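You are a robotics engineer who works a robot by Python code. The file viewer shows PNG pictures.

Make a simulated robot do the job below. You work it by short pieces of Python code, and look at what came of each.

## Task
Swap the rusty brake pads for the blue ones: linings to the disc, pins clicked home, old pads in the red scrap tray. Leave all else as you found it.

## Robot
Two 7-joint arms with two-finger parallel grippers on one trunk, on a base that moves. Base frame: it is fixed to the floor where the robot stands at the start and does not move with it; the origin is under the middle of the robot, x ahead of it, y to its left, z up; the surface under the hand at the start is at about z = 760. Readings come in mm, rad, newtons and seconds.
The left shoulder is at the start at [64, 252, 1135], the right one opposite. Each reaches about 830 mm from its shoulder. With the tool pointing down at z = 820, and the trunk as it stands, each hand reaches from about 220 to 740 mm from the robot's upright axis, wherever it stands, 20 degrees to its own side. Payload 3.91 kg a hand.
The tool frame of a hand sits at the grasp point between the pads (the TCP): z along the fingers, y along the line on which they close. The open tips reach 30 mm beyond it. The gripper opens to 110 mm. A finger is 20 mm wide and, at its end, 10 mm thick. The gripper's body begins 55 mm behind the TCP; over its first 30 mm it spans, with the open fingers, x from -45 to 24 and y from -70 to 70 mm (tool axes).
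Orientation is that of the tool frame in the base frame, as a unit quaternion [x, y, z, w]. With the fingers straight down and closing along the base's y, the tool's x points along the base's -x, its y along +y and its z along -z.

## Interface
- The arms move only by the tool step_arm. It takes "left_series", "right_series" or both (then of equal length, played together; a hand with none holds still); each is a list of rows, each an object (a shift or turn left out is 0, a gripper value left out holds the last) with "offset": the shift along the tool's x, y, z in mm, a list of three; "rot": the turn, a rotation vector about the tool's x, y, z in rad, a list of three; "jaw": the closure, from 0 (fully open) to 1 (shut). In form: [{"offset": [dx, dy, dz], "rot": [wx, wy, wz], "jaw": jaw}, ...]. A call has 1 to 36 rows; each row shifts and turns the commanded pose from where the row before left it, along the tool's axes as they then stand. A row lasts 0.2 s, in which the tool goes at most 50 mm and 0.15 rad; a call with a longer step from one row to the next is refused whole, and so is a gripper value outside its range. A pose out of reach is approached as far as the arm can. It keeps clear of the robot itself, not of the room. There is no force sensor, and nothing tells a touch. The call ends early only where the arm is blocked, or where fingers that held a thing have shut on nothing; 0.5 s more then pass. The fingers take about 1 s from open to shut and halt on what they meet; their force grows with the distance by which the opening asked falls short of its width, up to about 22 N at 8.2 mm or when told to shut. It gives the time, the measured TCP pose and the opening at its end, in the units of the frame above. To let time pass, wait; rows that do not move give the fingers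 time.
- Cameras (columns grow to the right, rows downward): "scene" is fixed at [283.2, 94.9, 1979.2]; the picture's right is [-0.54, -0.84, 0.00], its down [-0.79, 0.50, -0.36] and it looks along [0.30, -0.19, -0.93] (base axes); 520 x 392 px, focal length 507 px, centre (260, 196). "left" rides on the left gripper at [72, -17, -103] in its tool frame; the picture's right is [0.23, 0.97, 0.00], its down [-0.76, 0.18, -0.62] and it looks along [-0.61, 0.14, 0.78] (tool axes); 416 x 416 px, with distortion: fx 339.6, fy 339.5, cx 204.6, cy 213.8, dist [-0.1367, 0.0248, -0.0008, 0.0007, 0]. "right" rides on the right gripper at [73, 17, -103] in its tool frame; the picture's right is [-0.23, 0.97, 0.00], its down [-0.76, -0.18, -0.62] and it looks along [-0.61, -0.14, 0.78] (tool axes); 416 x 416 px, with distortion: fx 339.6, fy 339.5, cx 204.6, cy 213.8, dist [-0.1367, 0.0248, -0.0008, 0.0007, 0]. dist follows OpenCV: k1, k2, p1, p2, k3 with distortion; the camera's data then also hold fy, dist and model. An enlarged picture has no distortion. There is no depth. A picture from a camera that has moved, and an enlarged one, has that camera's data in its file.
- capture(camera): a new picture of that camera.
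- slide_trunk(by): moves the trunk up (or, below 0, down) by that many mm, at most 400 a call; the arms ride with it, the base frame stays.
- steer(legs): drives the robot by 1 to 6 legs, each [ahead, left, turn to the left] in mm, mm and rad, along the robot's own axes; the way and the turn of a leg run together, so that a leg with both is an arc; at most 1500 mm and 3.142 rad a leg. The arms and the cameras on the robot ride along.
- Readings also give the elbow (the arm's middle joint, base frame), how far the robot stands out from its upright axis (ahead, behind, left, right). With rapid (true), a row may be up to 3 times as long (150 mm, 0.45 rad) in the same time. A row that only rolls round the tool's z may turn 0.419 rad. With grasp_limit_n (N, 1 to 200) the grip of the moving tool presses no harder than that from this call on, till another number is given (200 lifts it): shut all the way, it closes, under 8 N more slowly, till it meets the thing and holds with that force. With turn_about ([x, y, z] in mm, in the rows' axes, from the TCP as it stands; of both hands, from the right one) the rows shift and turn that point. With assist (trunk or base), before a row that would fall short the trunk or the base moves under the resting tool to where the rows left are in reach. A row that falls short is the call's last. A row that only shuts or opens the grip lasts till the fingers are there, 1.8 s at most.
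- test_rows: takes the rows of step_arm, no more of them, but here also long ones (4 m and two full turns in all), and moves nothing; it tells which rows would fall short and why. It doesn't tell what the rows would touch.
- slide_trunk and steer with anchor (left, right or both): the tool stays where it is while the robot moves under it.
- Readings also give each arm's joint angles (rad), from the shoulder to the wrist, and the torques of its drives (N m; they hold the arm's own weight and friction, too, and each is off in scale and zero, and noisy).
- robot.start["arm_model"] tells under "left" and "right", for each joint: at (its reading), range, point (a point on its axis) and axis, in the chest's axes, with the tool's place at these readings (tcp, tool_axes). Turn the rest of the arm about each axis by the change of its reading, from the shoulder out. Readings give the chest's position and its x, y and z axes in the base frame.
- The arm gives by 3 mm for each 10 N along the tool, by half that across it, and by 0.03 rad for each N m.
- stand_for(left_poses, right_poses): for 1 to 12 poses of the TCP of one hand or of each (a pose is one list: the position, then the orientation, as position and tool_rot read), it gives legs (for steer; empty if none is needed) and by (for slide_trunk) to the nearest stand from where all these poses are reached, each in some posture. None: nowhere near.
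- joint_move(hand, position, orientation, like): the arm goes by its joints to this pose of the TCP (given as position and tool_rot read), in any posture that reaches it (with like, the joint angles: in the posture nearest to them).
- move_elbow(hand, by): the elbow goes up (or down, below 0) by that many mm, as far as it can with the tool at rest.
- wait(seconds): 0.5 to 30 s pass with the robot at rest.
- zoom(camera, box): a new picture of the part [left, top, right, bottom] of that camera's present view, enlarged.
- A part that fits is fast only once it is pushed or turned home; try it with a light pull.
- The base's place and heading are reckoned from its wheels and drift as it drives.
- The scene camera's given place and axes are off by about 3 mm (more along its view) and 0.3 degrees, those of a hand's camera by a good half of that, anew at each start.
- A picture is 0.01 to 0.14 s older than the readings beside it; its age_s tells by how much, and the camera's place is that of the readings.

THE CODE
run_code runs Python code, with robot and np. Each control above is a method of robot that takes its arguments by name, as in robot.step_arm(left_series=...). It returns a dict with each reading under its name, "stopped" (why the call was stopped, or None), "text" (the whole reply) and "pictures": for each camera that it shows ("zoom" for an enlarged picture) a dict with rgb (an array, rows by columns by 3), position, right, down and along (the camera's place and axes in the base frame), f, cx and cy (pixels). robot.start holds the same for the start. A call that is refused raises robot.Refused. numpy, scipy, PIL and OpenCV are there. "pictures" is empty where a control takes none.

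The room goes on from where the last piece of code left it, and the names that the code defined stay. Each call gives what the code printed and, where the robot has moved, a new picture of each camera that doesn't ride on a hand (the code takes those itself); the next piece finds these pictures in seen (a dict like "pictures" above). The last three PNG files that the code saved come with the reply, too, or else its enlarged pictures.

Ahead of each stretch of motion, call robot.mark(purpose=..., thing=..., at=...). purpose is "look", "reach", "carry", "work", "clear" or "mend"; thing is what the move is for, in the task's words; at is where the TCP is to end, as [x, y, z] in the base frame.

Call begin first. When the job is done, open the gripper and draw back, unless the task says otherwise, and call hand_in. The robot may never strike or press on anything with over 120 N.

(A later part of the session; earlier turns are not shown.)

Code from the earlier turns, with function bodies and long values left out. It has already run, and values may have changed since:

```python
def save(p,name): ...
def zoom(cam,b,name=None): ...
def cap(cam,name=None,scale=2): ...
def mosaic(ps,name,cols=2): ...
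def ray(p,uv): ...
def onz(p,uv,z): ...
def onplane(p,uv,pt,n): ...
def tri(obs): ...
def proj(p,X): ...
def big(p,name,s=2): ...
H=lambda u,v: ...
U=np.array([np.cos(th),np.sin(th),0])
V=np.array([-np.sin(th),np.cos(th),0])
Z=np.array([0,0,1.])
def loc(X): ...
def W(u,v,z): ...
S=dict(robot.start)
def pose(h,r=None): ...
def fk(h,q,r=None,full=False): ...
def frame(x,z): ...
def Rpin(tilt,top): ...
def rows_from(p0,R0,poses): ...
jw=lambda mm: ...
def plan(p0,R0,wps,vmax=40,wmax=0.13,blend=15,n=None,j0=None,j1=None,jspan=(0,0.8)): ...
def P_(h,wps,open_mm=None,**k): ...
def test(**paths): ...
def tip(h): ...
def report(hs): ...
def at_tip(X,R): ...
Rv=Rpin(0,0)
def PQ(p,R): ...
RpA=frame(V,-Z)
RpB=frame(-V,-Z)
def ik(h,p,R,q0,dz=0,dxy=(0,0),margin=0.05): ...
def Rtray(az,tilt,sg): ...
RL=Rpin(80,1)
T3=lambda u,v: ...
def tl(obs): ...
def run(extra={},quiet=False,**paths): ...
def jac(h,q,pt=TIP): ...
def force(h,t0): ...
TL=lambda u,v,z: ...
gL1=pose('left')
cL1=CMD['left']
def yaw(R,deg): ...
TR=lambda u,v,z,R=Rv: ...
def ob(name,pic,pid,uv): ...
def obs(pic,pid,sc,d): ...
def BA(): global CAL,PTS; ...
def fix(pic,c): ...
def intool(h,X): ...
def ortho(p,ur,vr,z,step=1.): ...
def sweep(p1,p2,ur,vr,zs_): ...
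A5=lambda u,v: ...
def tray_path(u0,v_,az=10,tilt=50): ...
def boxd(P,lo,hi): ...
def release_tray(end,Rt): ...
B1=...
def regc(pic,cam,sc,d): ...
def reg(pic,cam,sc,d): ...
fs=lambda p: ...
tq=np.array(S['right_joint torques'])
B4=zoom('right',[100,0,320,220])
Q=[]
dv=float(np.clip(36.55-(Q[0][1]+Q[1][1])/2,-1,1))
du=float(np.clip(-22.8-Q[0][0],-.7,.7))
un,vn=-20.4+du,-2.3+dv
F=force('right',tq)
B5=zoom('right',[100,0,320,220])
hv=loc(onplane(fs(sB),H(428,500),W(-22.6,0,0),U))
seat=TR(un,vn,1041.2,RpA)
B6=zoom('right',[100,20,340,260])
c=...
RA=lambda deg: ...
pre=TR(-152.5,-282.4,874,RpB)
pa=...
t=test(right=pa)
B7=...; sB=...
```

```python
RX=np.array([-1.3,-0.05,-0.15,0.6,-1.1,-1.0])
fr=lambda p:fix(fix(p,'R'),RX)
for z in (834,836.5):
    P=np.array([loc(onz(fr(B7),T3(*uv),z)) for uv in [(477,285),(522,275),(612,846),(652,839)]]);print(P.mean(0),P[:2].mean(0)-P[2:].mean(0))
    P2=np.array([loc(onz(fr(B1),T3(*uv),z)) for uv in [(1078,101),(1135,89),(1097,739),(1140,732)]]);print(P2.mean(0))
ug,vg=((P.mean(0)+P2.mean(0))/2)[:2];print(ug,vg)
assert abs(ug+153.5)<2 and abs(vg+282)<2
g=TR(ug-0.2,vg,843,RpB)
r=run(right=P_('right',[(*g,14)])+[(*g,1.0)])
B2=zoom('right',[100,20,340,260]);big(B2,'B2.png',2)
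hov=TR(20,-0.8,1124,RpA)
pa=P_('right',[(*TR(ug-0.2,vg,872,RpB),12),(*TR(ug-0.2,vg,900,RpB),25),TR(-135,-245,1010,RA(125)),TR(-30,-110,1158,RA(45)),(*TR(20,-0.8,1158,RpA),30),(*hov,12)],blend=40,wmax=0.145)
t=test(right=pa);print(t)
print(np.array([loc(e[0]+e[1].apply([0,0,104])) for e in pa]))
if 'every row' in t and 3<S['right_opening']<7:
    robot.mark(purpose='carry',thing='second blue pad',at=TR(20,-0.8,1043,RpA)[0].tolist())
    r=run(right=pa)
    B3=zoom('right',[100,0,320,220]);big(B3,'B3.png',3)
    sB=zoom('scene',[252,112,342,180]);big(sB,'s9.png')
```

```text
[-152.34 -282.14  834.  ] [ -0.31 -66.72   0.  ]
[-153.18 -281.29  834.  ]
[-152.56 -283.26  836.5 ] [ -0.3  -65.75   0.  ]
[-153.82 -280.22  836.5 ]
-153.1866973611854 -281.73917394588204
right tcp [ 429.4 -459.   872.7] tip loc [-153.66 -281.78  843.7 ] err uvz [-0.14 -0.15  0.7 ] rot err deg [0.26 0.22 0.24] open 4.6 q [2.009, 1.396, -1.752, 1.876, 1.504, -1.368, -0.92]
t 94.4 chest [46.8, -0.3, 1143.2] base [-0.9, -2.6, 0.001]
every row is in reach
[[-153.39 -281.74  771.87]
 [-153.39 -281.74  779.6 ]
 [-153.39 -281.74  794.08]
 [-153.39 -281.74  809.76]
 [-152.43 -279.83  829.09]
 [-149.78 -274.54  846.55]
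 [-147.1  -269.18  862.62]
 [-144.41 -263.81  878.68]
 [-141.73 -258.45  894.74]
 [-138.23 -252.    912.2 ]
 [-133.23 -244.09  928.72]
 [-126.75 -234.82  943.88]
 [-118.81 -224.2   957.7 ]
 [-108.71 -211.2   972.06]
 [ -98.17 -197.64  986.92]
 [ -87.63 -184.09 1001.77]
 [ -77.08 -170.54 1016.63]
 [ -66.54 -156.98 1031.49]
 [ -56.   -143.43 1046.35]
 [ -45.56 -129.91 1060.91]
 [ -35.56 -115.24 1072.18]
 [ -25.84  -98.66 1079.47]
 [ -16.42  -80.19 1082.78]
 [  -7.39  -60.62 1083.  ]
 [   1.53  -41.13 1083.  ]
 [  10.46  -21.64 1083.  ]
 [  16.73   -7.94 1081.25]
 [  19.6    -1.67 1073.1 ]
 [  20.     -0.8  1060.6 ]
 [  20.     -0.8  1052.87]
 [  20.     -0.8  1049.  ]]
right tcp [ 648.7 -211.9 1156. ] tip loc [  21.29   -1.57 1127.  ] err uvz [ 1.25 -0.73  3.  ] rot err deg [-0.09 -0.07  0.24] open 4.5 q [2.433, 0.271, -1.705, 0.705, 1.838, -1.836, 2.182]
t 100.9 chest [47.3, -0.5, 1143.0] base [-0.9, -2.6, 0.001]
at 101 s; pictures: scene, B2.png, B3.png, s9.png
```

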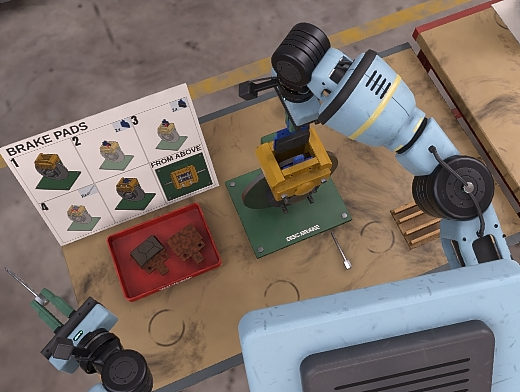

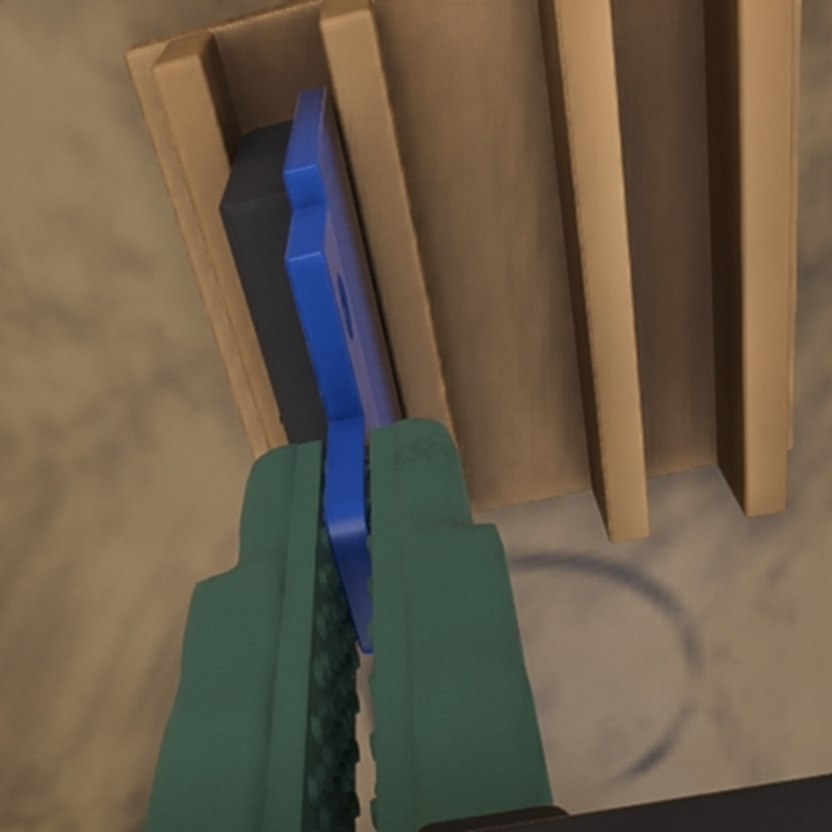

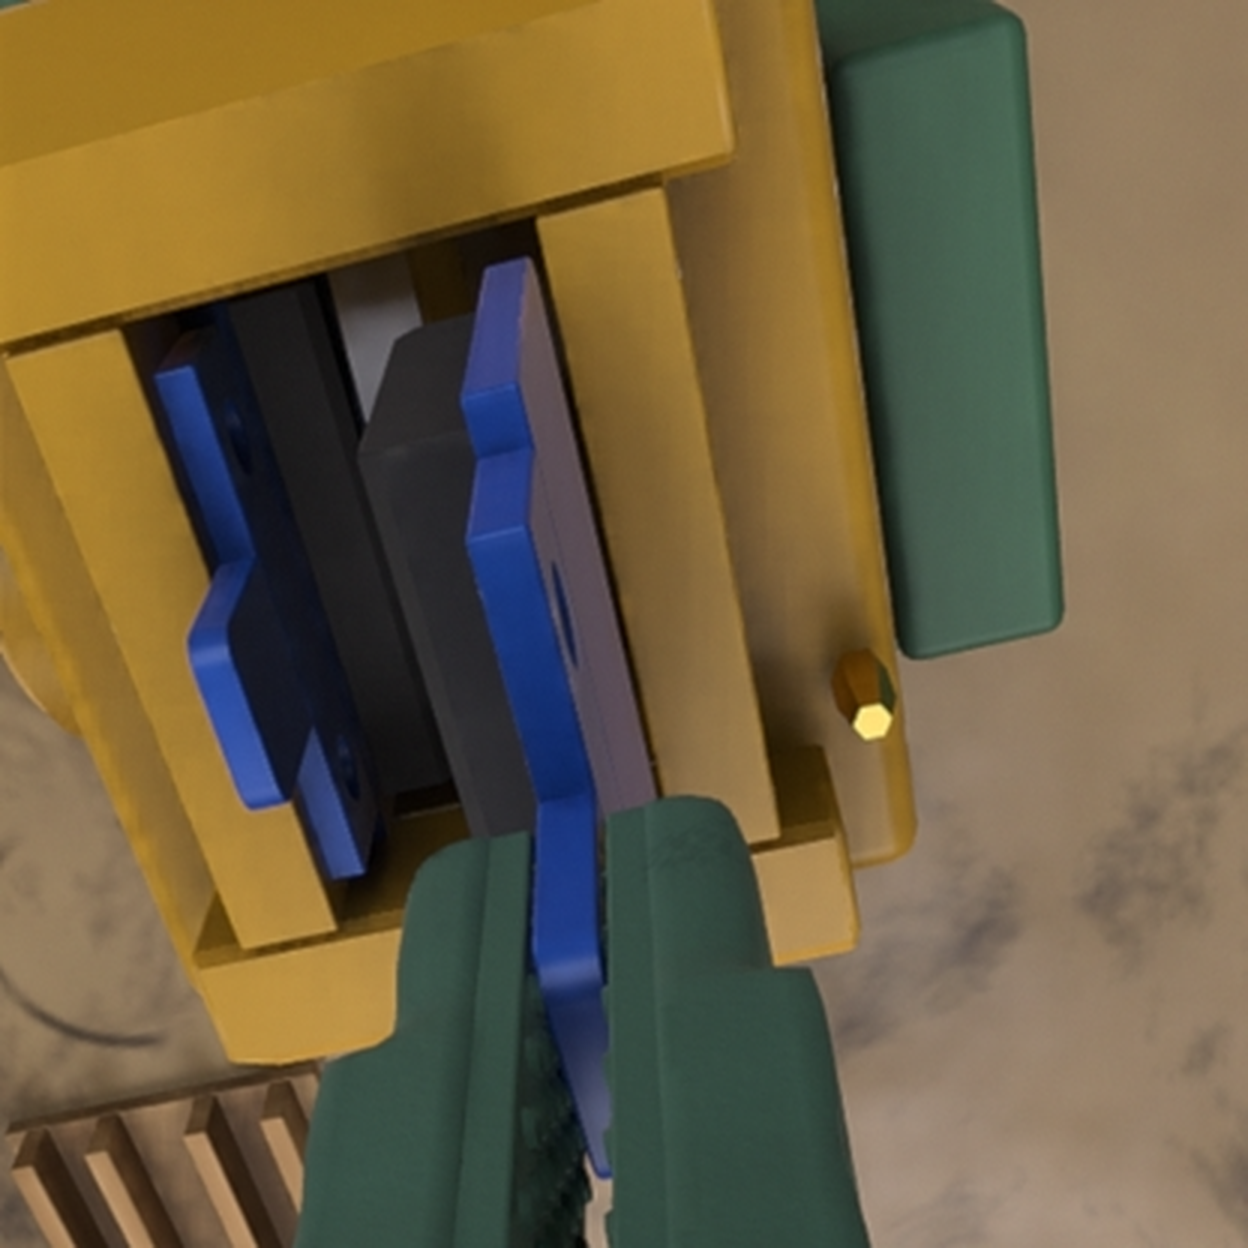

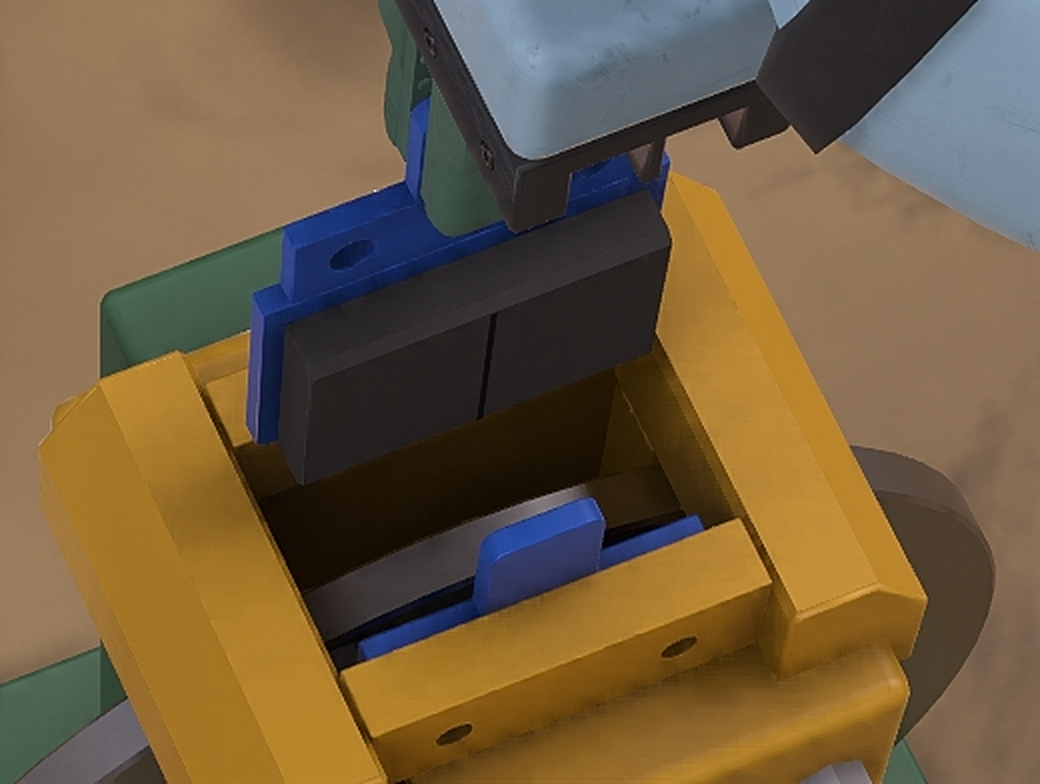

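```python
c=reg(B3,'R',3,{'nwf+':(3,357),'nwb+':(120,329),'fwf+':(537,220),'fwb+':(662,187),'fwb-':(779,836),'nwf-':(243,951),'nwb-':(336,931)})
for n,r_,s_ in [('bot back',(529,256),(246,424)),('bot front',(485,268),(256,444)),('ear back',(519,381),(252,294)),('ear front',(462,395),(263,319)),('sh back',(528,526),(283,226)),('sh front',(469,540),(294,251)),('lining top',(360,455),(313,381))]:
    print(n,tl([(c,T3(*r_)),(fs(sB),H(*s_))]))
print([loc(onz(fs(sB),H(*uv),1057)) for uv in [(300,485),(651,351)]])
print([loc(onz(fs(sB),H(*uv),1103)) for uv in [(263,319),(671,164)]])
```

```text
reg [-2.26  0.7   0.79 -0.04 -0.81 -2.28] rms 0.6701569382617834
bot back (array([  22.84,   35.98, 1050.57]), array([0.03, 0.03]))
bot front (array([  18.21,   36.07, 1051.34]), array([0.03, 0.03]))
ear back (array([  23.27,   35.81, 1099.06]), array([0.19, 0.19]))
ear front (array([  18.39,   35.81, 1098.68]), array([0.26, 0.26]))
sh back (array([  23.25,   30.69, 1119.66]), array([0.31, 0.31]))
sh front (array([  18.59,   30.6 , 1119.01]), array([0.41, 0.41]))
lining top (array([   7.5 ,   31.29, 1091.83]), array([0.04, 0.04]))
[array([   5.44,   33.37, 1057.  ]), array([   5.58,  -34.15, 1057.  ])]
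[array([  16.35,   37.06, 1103.  ]), array([  16.71,  -38.49, 1103.  ])]
at 101 s; pictures: none, as the robot has not moved
```

```python
uf,vf=19.8,-0.2
r=run(right=[TR(uf,-0.5,1122.5,RpA),TR(uf,vf,1120.5,RpA),TR(uf,vf,1120,RpA)])
tq=np.array(S['right_joint torques'])
B4=zoom('right',[100,0,320,220]);big(B4,'B3.png',3)
sB=zoom('scene',[252,112,342,180]);big(sB,'s9.png')
```

```text
right tcp [ 647.5 -209.9 1149.4] tip loc [  19.78    0.21 1120.4 ] err uvz [-0.07  0.44  0.4 ] rot err deg [-0.09 -0.07  0.24] open 4.5 q [2.428, 0.281, -1.703, 0.728, 1.836, -1.829, 2.194]
t 101.7 chest [47.2, -0.4, 1143.0] base [-0.9, -2.6, 0.001]
at 102 s; pictures: scene, B3.png, s9.png
```

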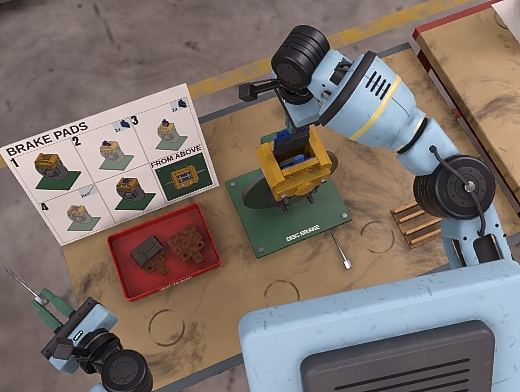

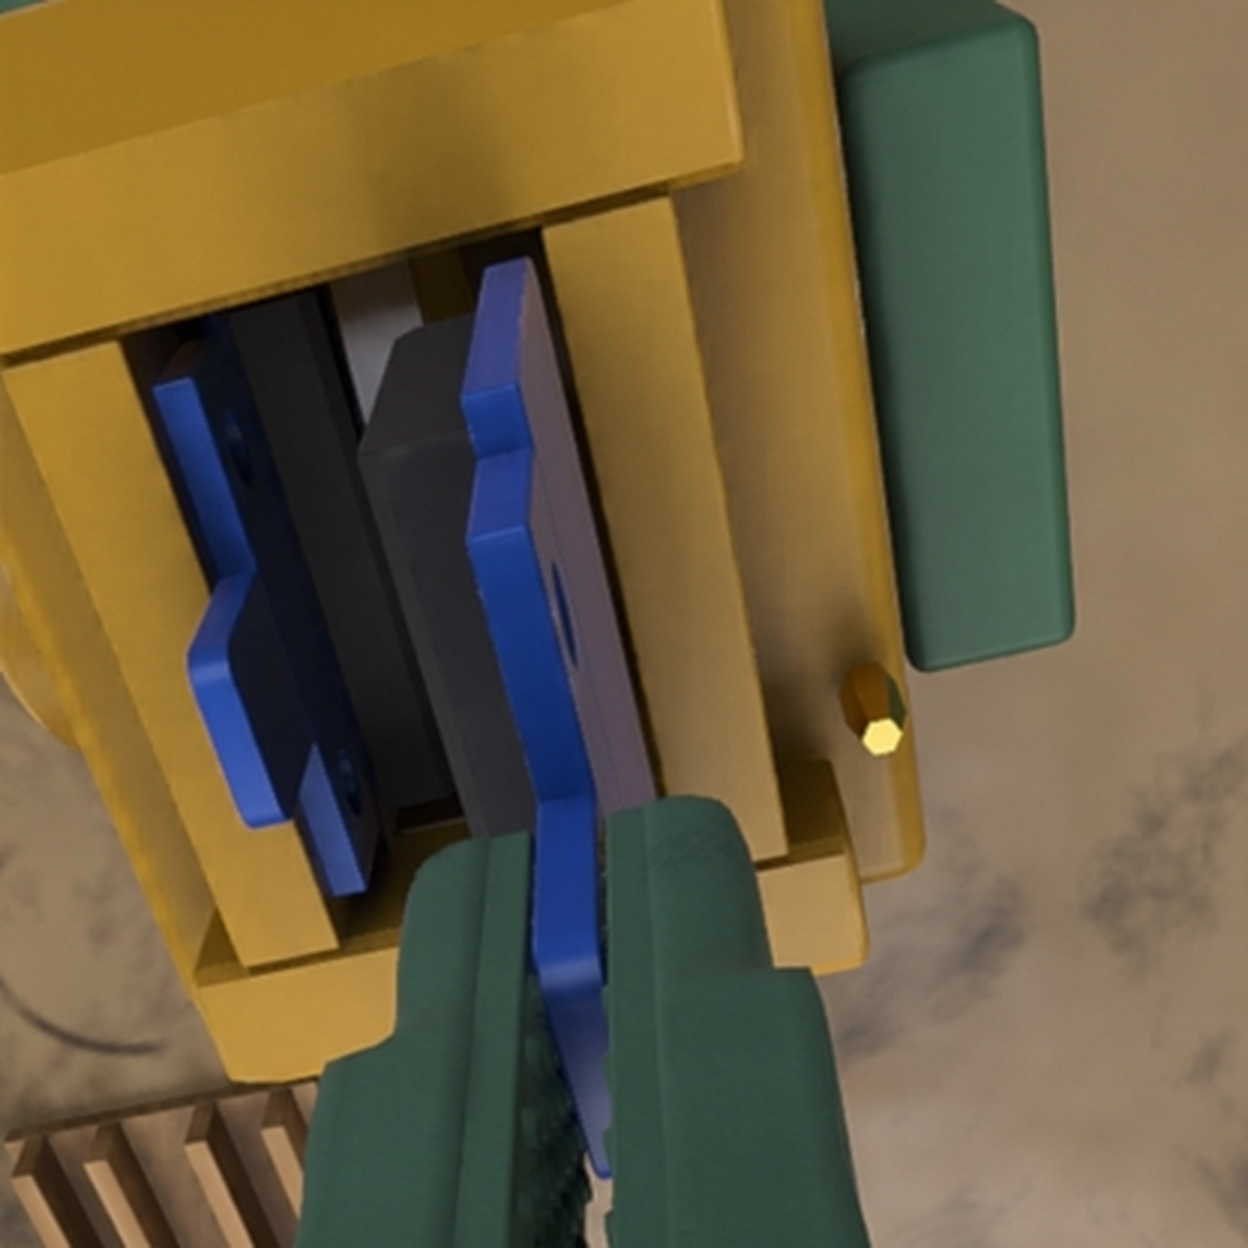

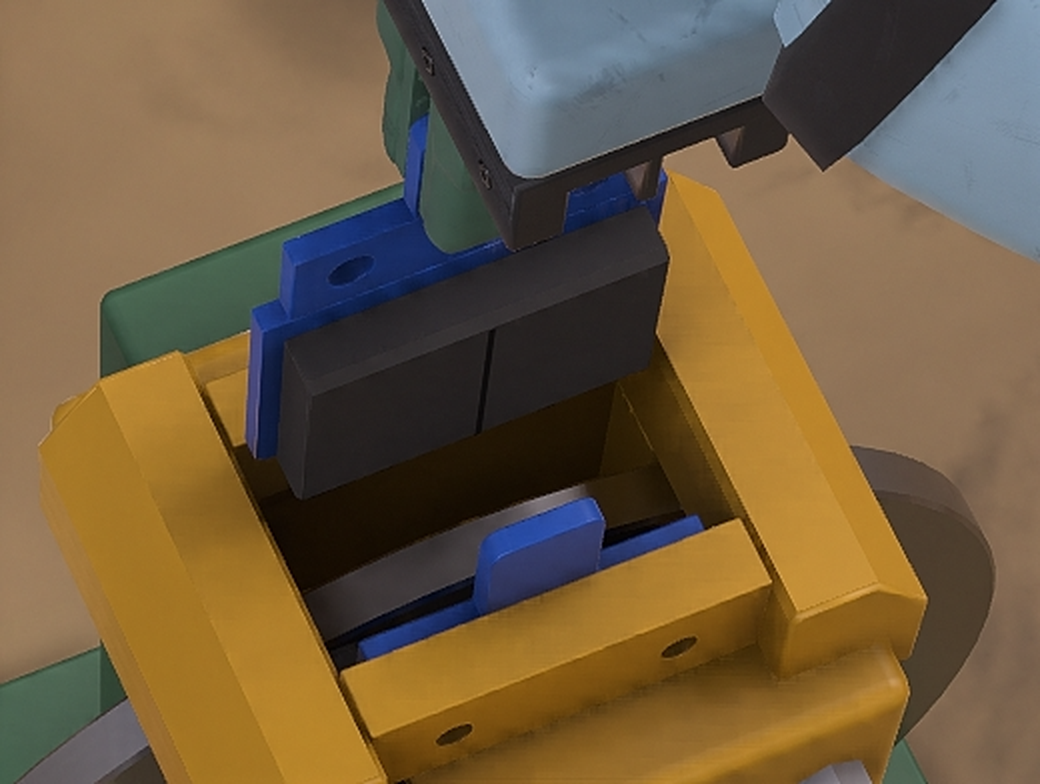

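```python
c=reg(B4,'R',3,{'nwb+':(119,341),'fwf+':(543,230),'fwb+':(670,196),'fwb-':(788,854),'nwf-':(245,969),'nwb-':(340,949)})
Q=[]
for n,r_,s_ in [('bot back',(529,256),(245,440)),('bot front',(485,268),(256,460)),('ear back',(519,381),(251,310)),('sh back',(528,526),(282,243))]:
    X,e=tl([(c,T3(*r_)),(fs(sB),H(*s_))]);print(n,X,e);Q.append(X)
dv=float(np.clip(36.5-(Q[0][1]+Q[1][1]+Q[2][1])/3,-1,1));du=float(np.clip(22.6-(Q[0][0]+Q[2][0])/2,-.7,.7));print(du,dv)
uf+=du;vf+=dv
r=run(right=P_('right',[(*TR(uf,vf,1118,RpA),2),(*TR(uf,vf,1104,RpA),4)]))
F=force('right',tq);print(F)
if abs(tip('right')[2]-1104)<2.5:
    r=run(right=P_('right',[(*TR(uf,vf,1064,RpA),6)]))
    print(force('right',tq))
B5=zoom('right',[80,10,320,250]);big(B5,'B3.png',2)
sB=zoom('scene',[252,122,342,190]);big(sB,'s9.png')
```

```text
reg [-2.28 -1.06 -0.6   1.75 -2.25 -0.32] rms 0.5973786059503922
bot back [  22.1    36.36 1045.88] [0.04 0.04]
bot front [  17.45   36.34 1046.54] [0.05 0.05]
ear back [  22.51   36.24 1094.86] [0.16 0.16]
sh back [  22.46   31.1  1115.35] [0.27 0.27]
0.2921295896723848 0.1873363824542551
right tcp [ 648.9 -212.2 1132.7] tip loc [  21.54   -1.83 1103.7 ] err uvz [ 1.41 -1.78 -0.3 ] rot err deg [-0.09 -0.07  0.32] open 4.5 q [2.421, 0.305, -1.742, 0.787, 1.864, -1.784, 2.217]
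t 103.7 chest [47.2, -0.4, 1143.1] base [-0.9, -2.6, 0.001]
(array([ 0.34,  1.38, -0.21]), array([-0.13, -0.08,  0.28, -0.2 , -0.21, -0.2 ,  0.12]))
right tcp [ 648.  -210.6 1093.8] tip loc [  20.39   -0.4  1064.8 ] err uvz [ 0.25 -0.35  0.8 ] rot err deg [-0.09 -0.07  0.24] open 4.5 q [2.363, 0.354, -1.737, 0.892, 1.836, -1.717, 2.269]
t 105.8 chest [47.2, -0.4, 1143.1] base [-0.9, -2.6, 0.001]
(array([ 0.48,  2.05, -0.27]), array([-0.46, -0.1 ,  0.9 , -0.71, -0.23, -0.56,  0.02]))
at 106 s; pictures: scene, B3.png, s9.png
```

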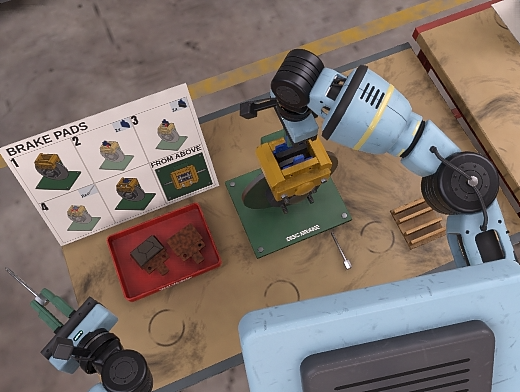

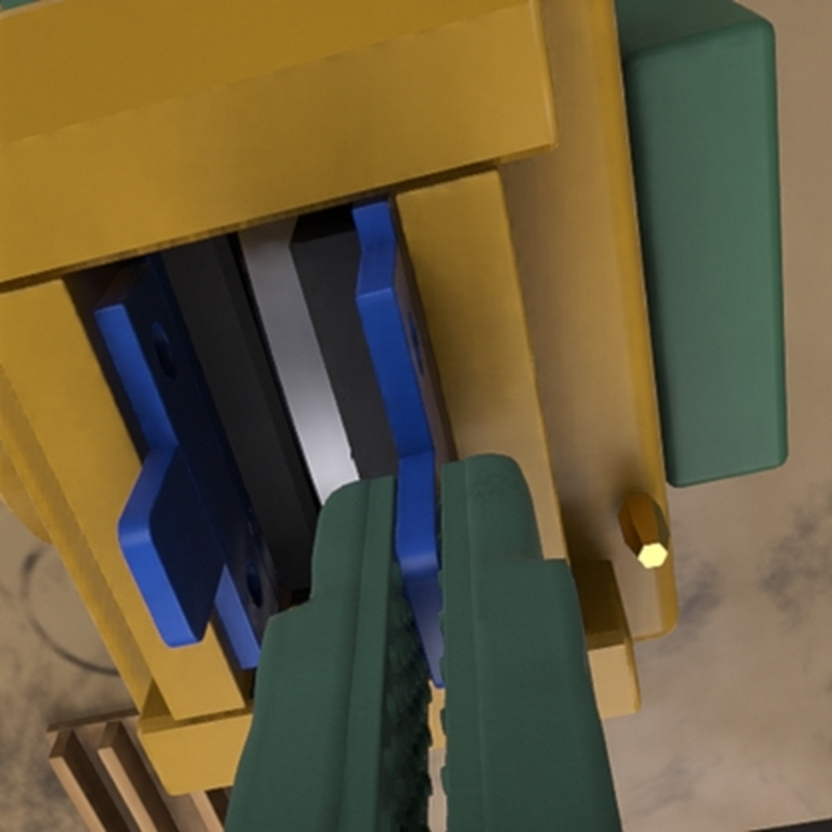

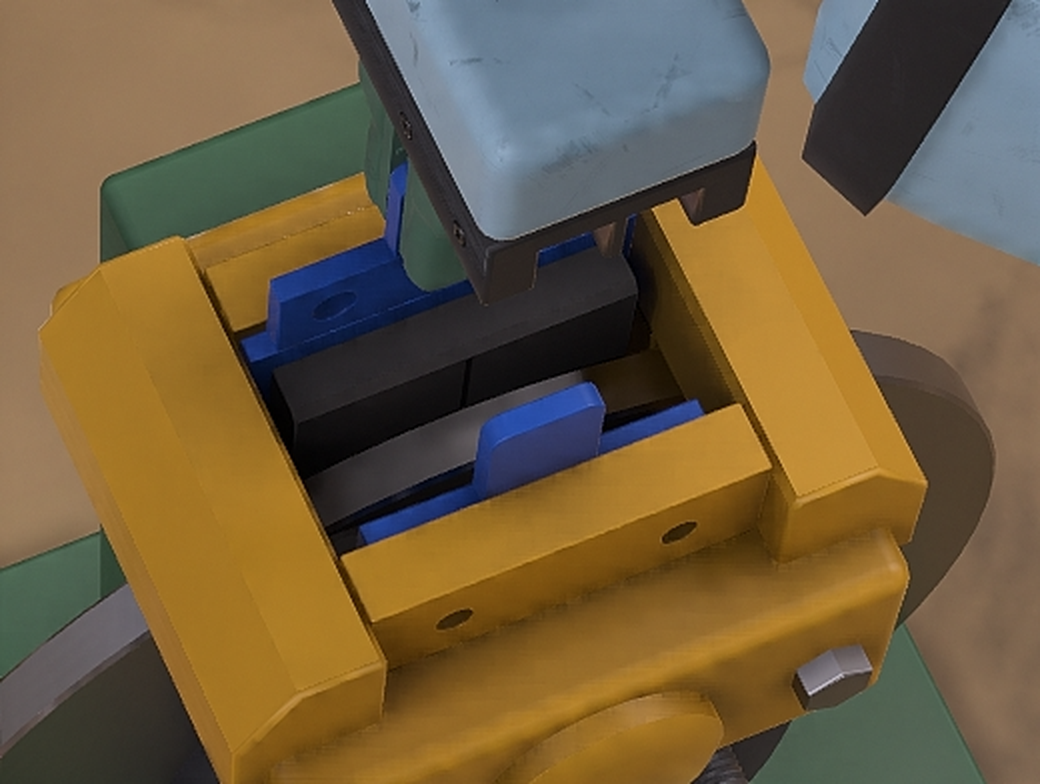

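```python
print(loc(onplane(fs(sB),H(335,306),W(18,0,0),U)))
seat=TR(uf,vf,1041.3,RpA)
r=run(right=P_('right',[(*seat,5)]));print(force('right',tq))
waitR=TR(-170,-215,960,Rv)
robot.mark(purpose='clear',thing='second blue pad',at=waitR[0].tolist())
r=run(right=[(*seat,jw(24))]+P_('right',[(*TR(uf,vf,1082,RpA),18)]))
B6=zoom('right',[70,20,310,260]);big(B6,'B3.png',3)
paR=P_('right',[(*TR(10,-40,1092,RA(8)),22),TR(-70,-170,1070,RA(50)),waitR],blend=40,n=20)
preL=TL(-132,19.6,1026.5)
paL=P_('left',[(cL1[0]-8*U+120*V+30*Z,yaw(RL,8)),(cL1[0]-26*U+25*V+8*Z,RL),(*TL(-146,19.6,1026.5),14),(*preL,10)],blend=50,n=20)
print(test(left=paL,right=paR))
ptip=gL1[1].inv().apply(W(-45.2,20.45,1027.5)-gL1[0])
print(np.array([loc(e[0]+e[1].apply(ptip)) for e in paL])[-10:])
```

```text
[  18.     20.9  1048.93]
right tcp [ 648.5 -211.  1073.1] tip loc [  20.95   -0.71 1044.1 ] err uvz [ 0.81 -0.66  2.8 ] rot err deg [-0.09 -0.07  0.24] open 4.5 q [2.33, 0.375, -1.735, 0.939, 1.819, -1.681, 2.292]
t 107.5 chest [47.1, -0.4, 1143.1] base [-0.9, -2.6, 0.001]
(array([ 0.45,  1.93, -0.92]), array([-0.56,  0.08,  1.15, -0.55, -0.24, -0.49,  0.02]))
right tcp [ 647.4 -211.3 1111.2] tip loc [  19.95   -1.15 1082.2 ] err uvz [-0.22 -1.14  0.2 ] rot err deg [-0.01 -0.16  0.24] open 23.6 q [2.393, 0.337, -1.747, 0.855, 1.857, -1.742, 2.25]
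t 109.3 chest [46.9, -0.4, 1143.5] base [-0.9, -2.6, 0.001]
every row is in reach
[[ -52.81  198.48 1064.71]
 [ -55.86  161.45 1058.8 ]
 [ -60.05  123.41 1052.12]
 [ -65.54   85.43 1044.71]
 [ -70.06   53.02 1038.4 ]
 [ -67.98   36.56 1033.84]
 [ -63.38   25.58 1030.28]
 [ -56.48   21.39 1028.91]
 [ -50.63   21.29 1028.88]
 [ -47.8    21.29 1028.88]]
at 109 s; pictures: scene, B3.png
```

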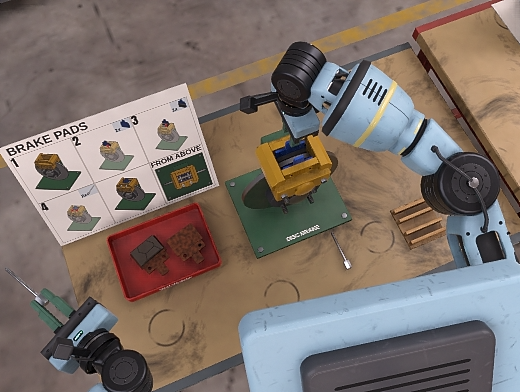

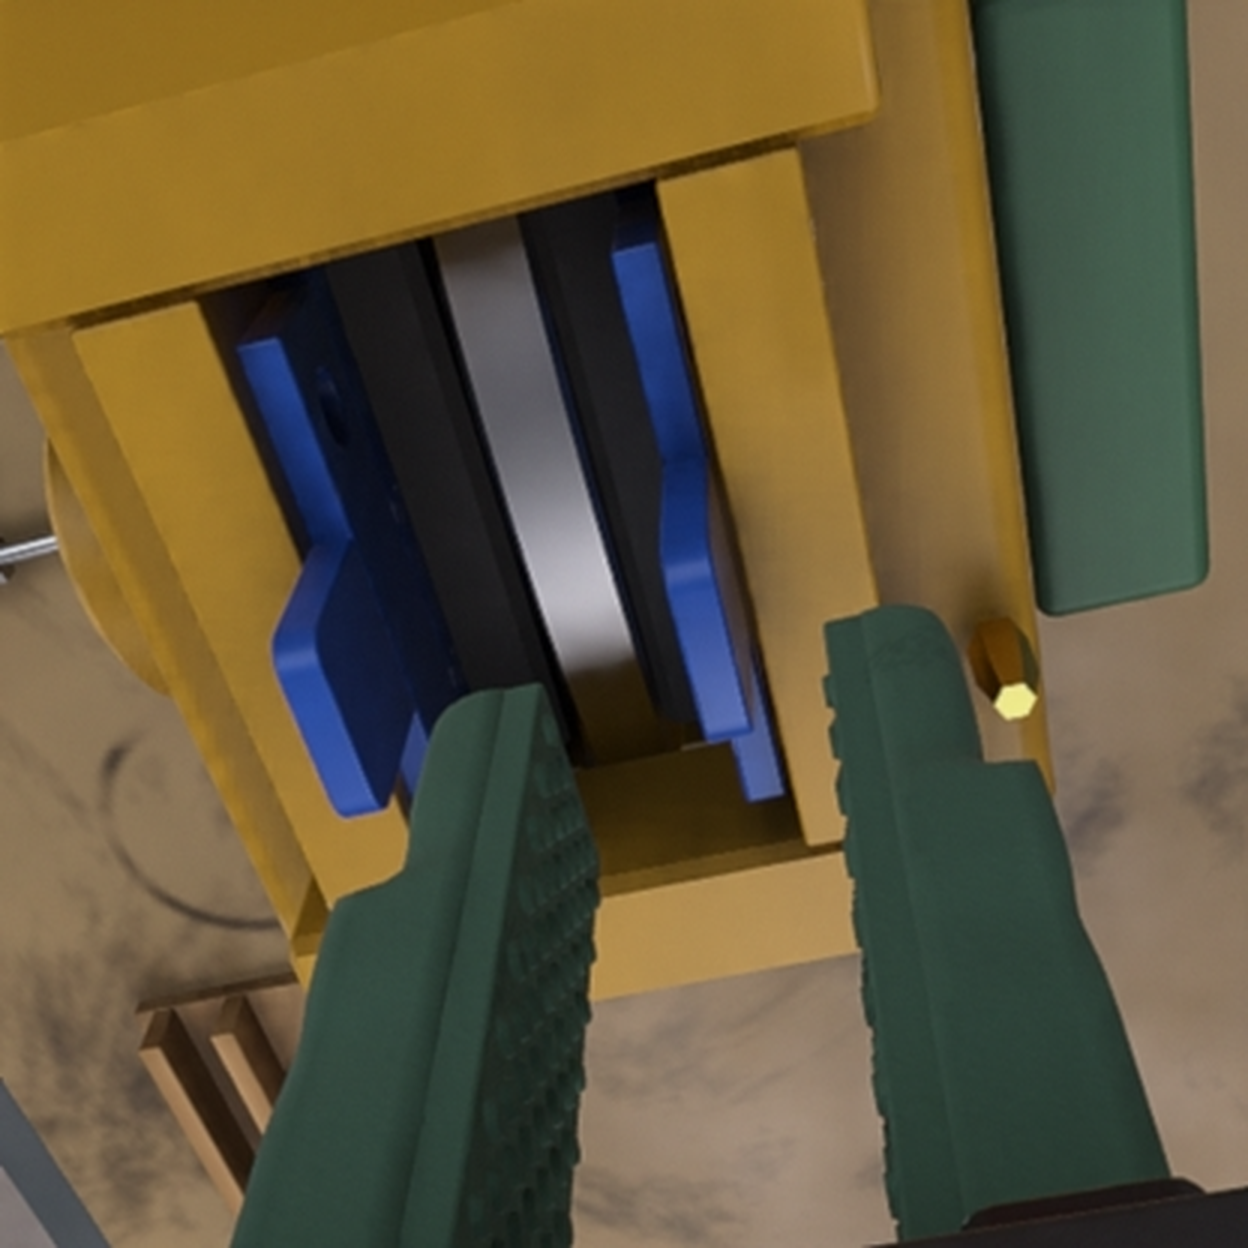

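```python
robot.mark(purpose='carry',thing='left pin',at=preL[0].tolist())
r=run(left=paL,right=paR)
tqL=np.array(S['left_joint torques'])
La=zoom('left',[160,20,260,120]);big(La,'h1.png',2)
sa=zoom('scene',[252,127,342,195]);big(sa,'s3.png')
```

```text
left tcp [ 473.9 -160.4 1031.2] tip loc [-131.15   19.88 1026.15] err uvz [ 0.85  0.34 -0.34] rot err deg [ 0.12  0.01 -0.14] open 13.9 q [2.194, -0.234, -1.873, 1.796, -2.813, 1.74, 1.972]
right tcp [ 424.5 -391.3  989.4] tip loc [-169.71 -215.91  960.4 ] err uvz [ 0.3  -0.97  0.4 ] rot err deg [ 0.11 -0.01  0.13] open 23.6 q [2.332, 1.325, -1.751, 2.033, 1.677, -1.627, 0.869]
t 114.2 chest [47.3, -1.0, 1142.5] base [-0.9, -2.6, 0.001]
at 114 s; pictures: scene, h1.png, s3.png
```

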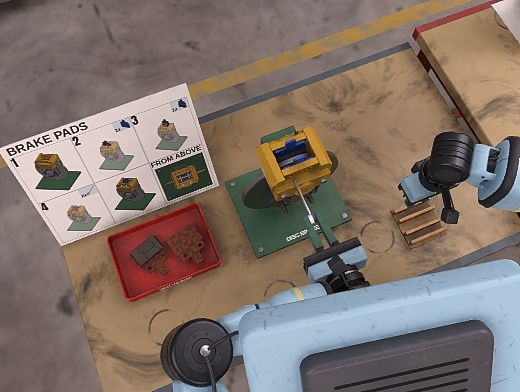

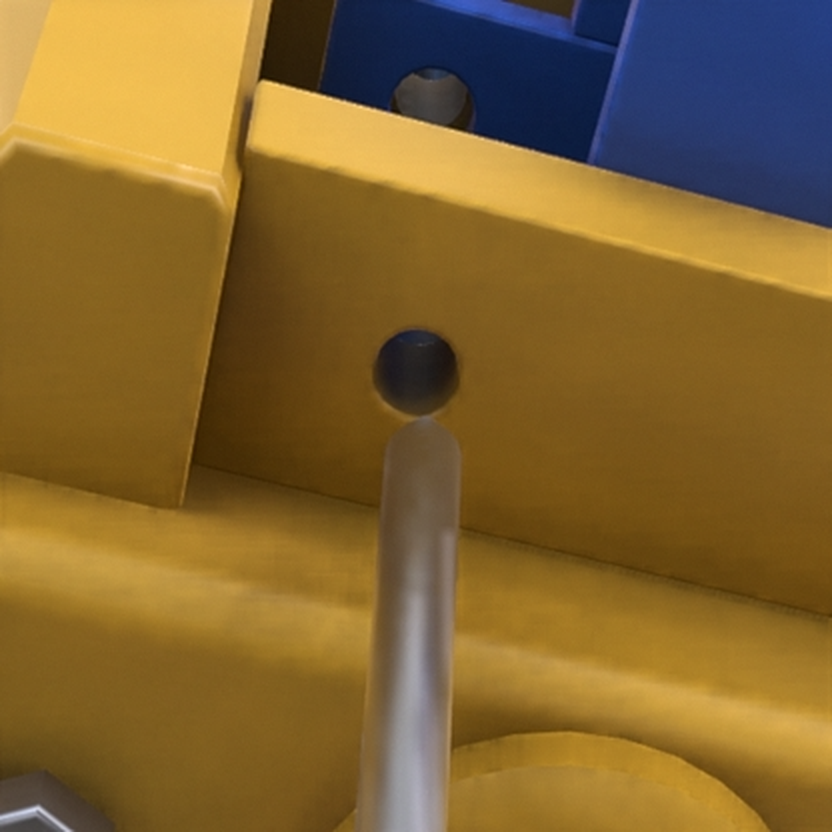

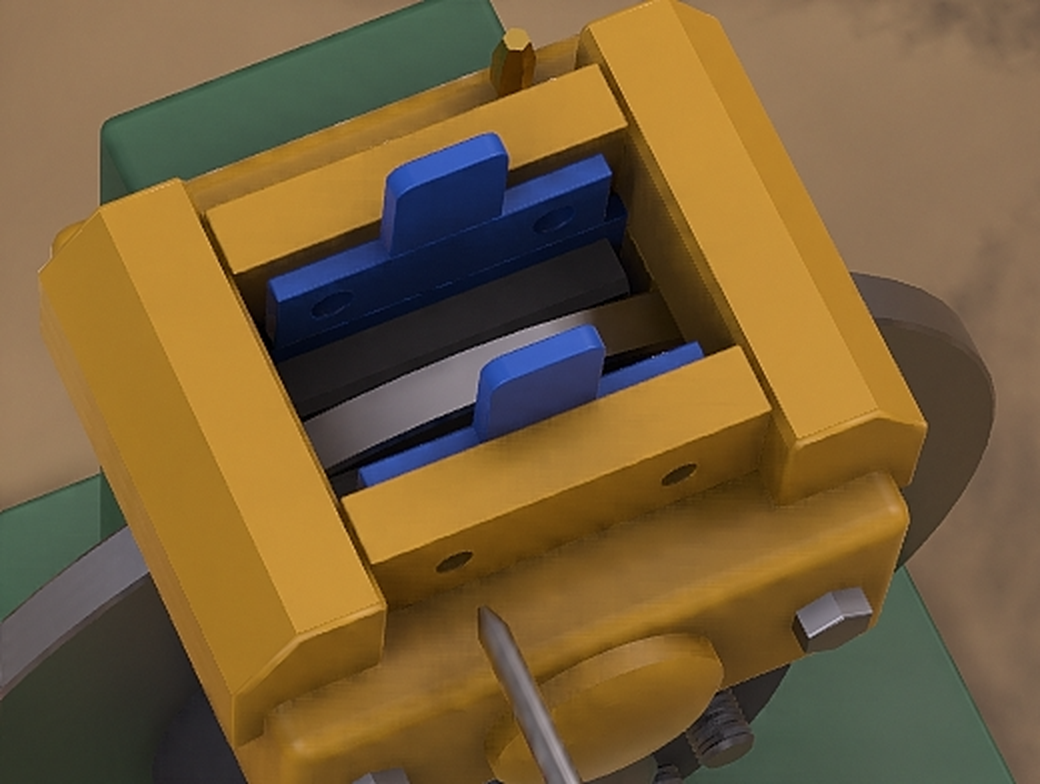

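```python
hX=tl([(fix(La,'L'),H(416,372)),(fs(sa),H(455,561))]);tX=tl([(fix(La,'L'),H(425,423)),(fs(sa),H(483,607))]);print(hX,tX)
d=hX[0]-tX[0];print(d)
vl=19.6+float(np.clip(d[1],-1.2,1.2))*0.8;zl_=1026.5+float(np.clip(d[2],-1,1))*0.7
robot.mark(purpose='work',thing='left pin',at=TL(-49.5,vl,zl_)[0].tolist())
r=run(left=P_('left',[(*TL(-127,vl,zl_),3),(*TL(-98,vl,zl_),4),(*TL(-72,vl,zl_),5)]))
print(force('left',tqL))
Lb=zoom('left',[150,40,280,190]);big(Lb,'h1.png',2)
sb=zoom('scene',[252,127,342,195]);big(sb,'s3.png')
```

```text
(array([ -38.17,   20.53, 1030.13]), array([0.89, 0.89])) (array([ -48.43,   19.73, 1030.92]), array([0.9, 0.9]))
[10.26  0.8  -0.78]
left tcp [ 525.6 -168.6 1031.8] tip loc [ -78.82   20.42 1026.72] err uvz [-6.81  0.28  0.81] rot err deg [ 0.04  0.09 -0.2 ] open 13.9 q [2.225, -0.237, -1.929, 1.63, -2.787, 1.553, 1.977]
t 117.8 chest [44.7, 0.3, 1142.3] base [-1.0, -2.6, 0.001]
(array([11.65, -2.5 , -0.44]), array([ 0.09, -0.2 , -0.24, -0.11, -0.05,  0.18, -0.05]))
at 118 s; pictures: scene, h1.png, s3.png
```

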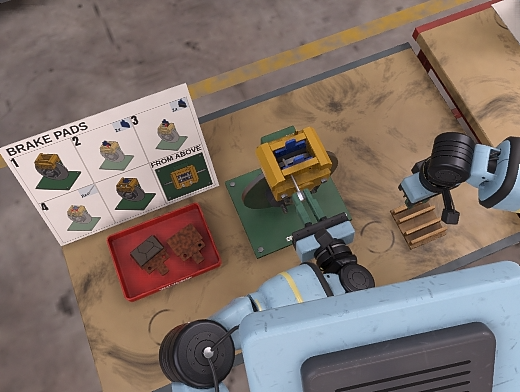

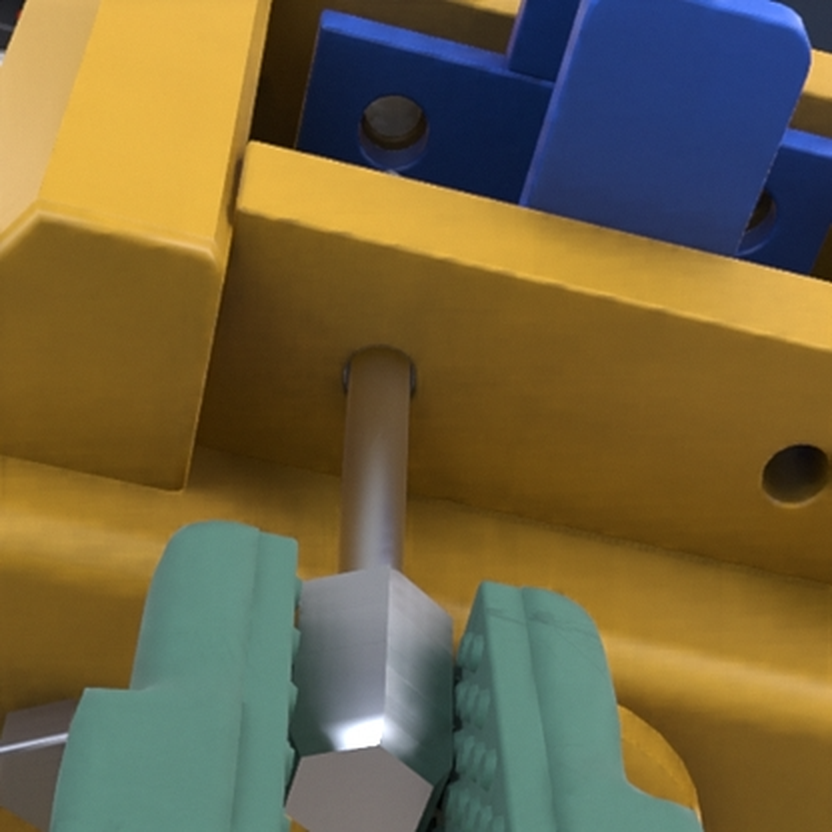

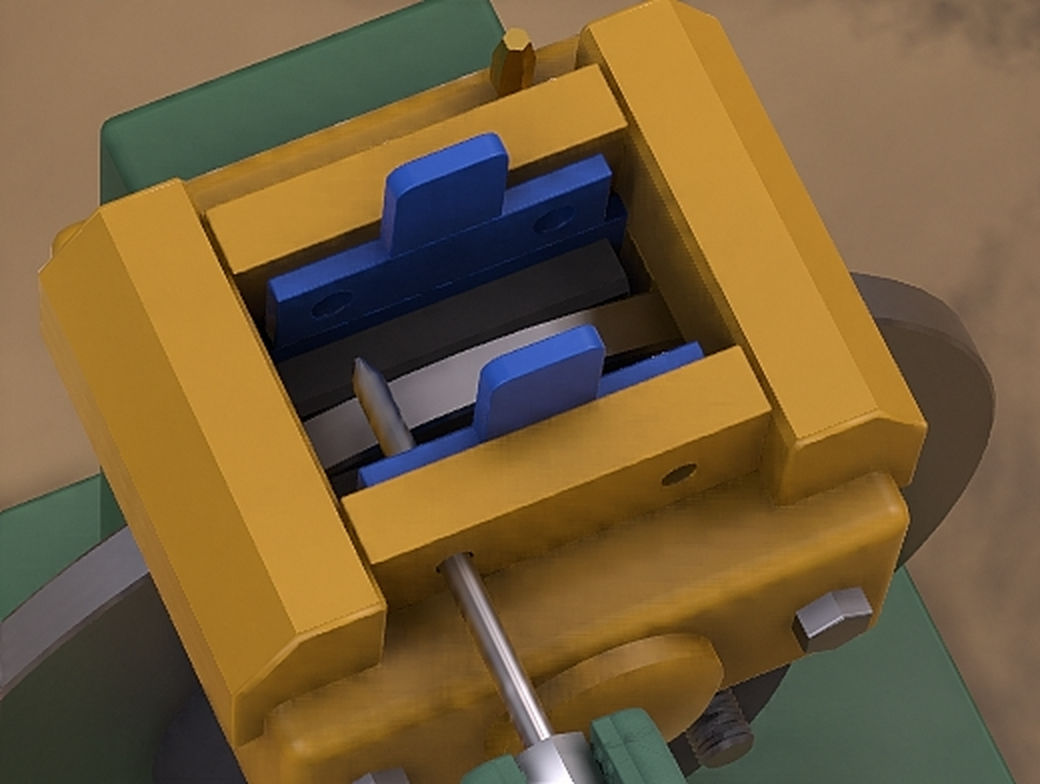

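```python
r=run(left=P_('left',[(*TL(-44,vl,zl_),4)]))
print(force('left',tqL))
Lb=zoom('left',[130,20,330,220]);big(Lb,'h1.png',2)
sb=zoom('scene',[252,127,342,195]);big(sb,'s3.png')
```

```text
left tcp [ 553.3 -173.6 1032.2] tip loc [ -50.68   20.25 1027.07] err uvz [-6.66 -0.    1.21] rot err deg [-0.01  0.18  0.04] open 13.9 q [2.194, -0.234, -1.916, 1.529, -2.813, 1.473, 1.93]
t 120.1 chest [45.0, 0.3, 1142.2] base [-0.9, -2.6, 0.001]
(array([10.01, -4.02,  0.05]), array([ 0.24, -0.28, -0.48, -0.12, -0.01,  0.18, -0.04]))
at 120 s; pictures: scene, h1.png, s3.png
```

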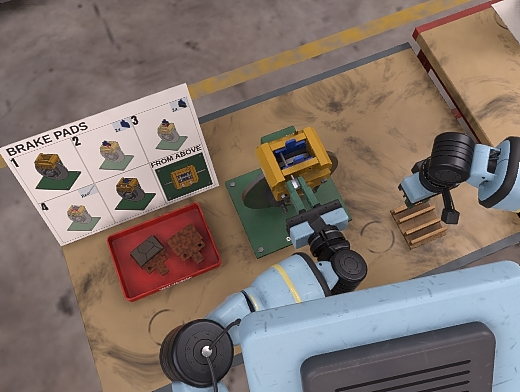

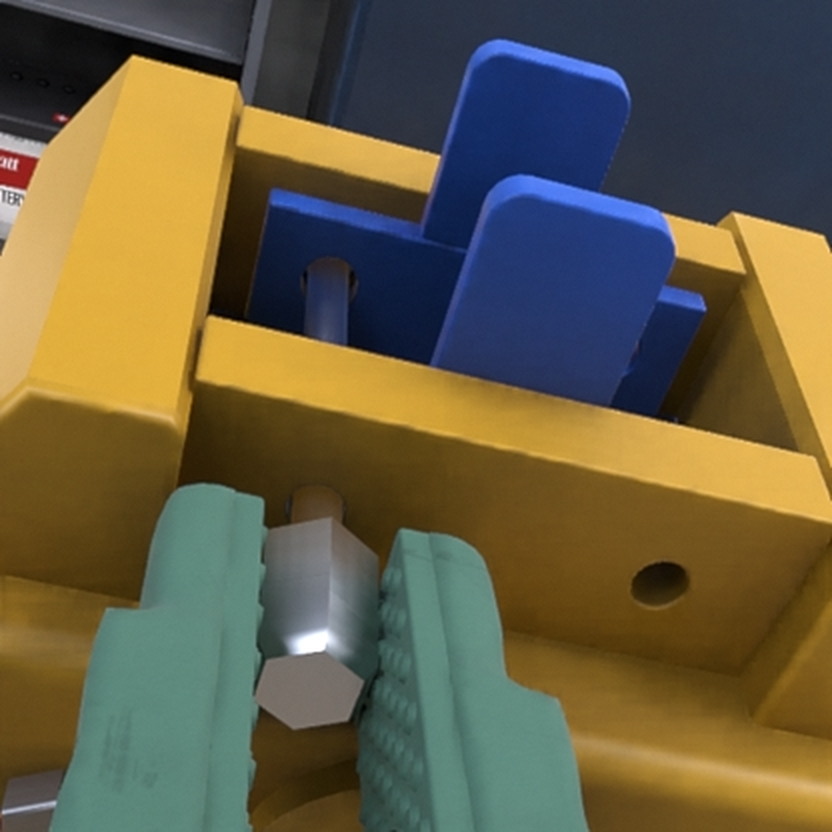

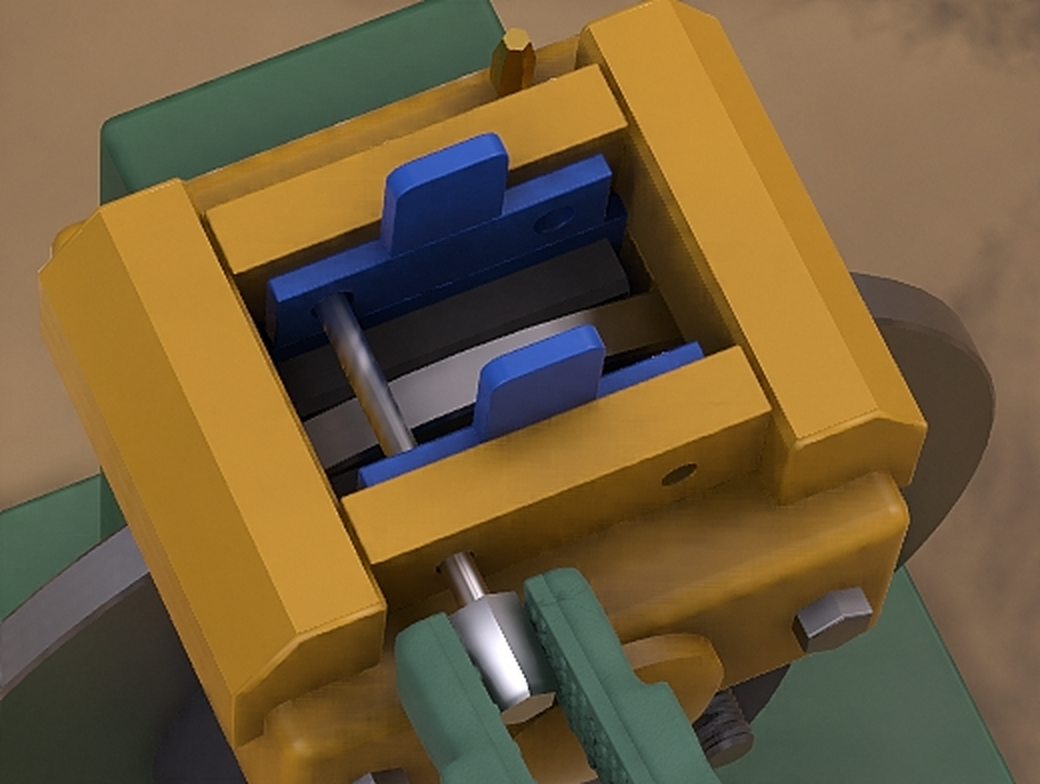

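```python
print(loc(onz(fs(sb),H(484,596),1034.5)))
rows=[TL(-48,vl,zl_),TL(-51,vl,zl_+0.4),(*TL(-51,vl,zl_+0.4),jw(19)),TL(-55,vl,1026.6),TL(-59.3,vl,1026.6),TL(-59.3,vl,1026.6),(*TL(-59.3,vl,1026.6),1.0)]
r=run(left=rows);tqL2=np.array(S['left_joint torques'])
Lc0=zoom('left',[130,20,330,220]);big(Lc0,'h0.png',2)
r=run(left=P_('left',[(*TL(-52,vl,1026.0),3),(*TL(-37,vl,1025.7),2.5)]))
print(force('left',tqL2))
Lc=zoom('left',[130,20,330,220]);big(Lc,'h1.png',2)
sc_=zoom('scene',[270,160,335,209]);big(sc_,'s3.png')
```

```text
[ -47.97   20.46 1034.5 ]
left tcp [ 542.4 -170.5 1032.4] tip loc [ -61.92   21.45 1027.4 ] err uvz [-2.63  1.23  0.76] rot err deg [ 0.04 -0.07 -0.04] open 13.9 q [2.194, -0.23, -1.911, 1.569, -2.817, 1.513, 1.937]
t 122.2 chest [47.0, -0.0, 1142.7] base [-0.9, -2.6, 0.001]
left tcp [ 558.3 -175.5 1031.7] tip loc [ -45.44   19.35 1026.53] err uvz [-8.41 -1.04  0.96] rot err deg [0.1  0.25 0.28] open 13.9 q [2.183, -0.236, -1.911, 1.506, -2.819, 1.461, 1.916]
t 124.7 chest [44.3, 0.3, 1142.3] base [-0.9, -2.6, 0.001]
(array([9.49, 0.36, 0.98]), array([ 0.19,  0.36, -0.26,  0.5 , -0.34, -0.58, -0.01]))
at 125 s; pictures: scene, h0.png, h1.png, s3.png
```

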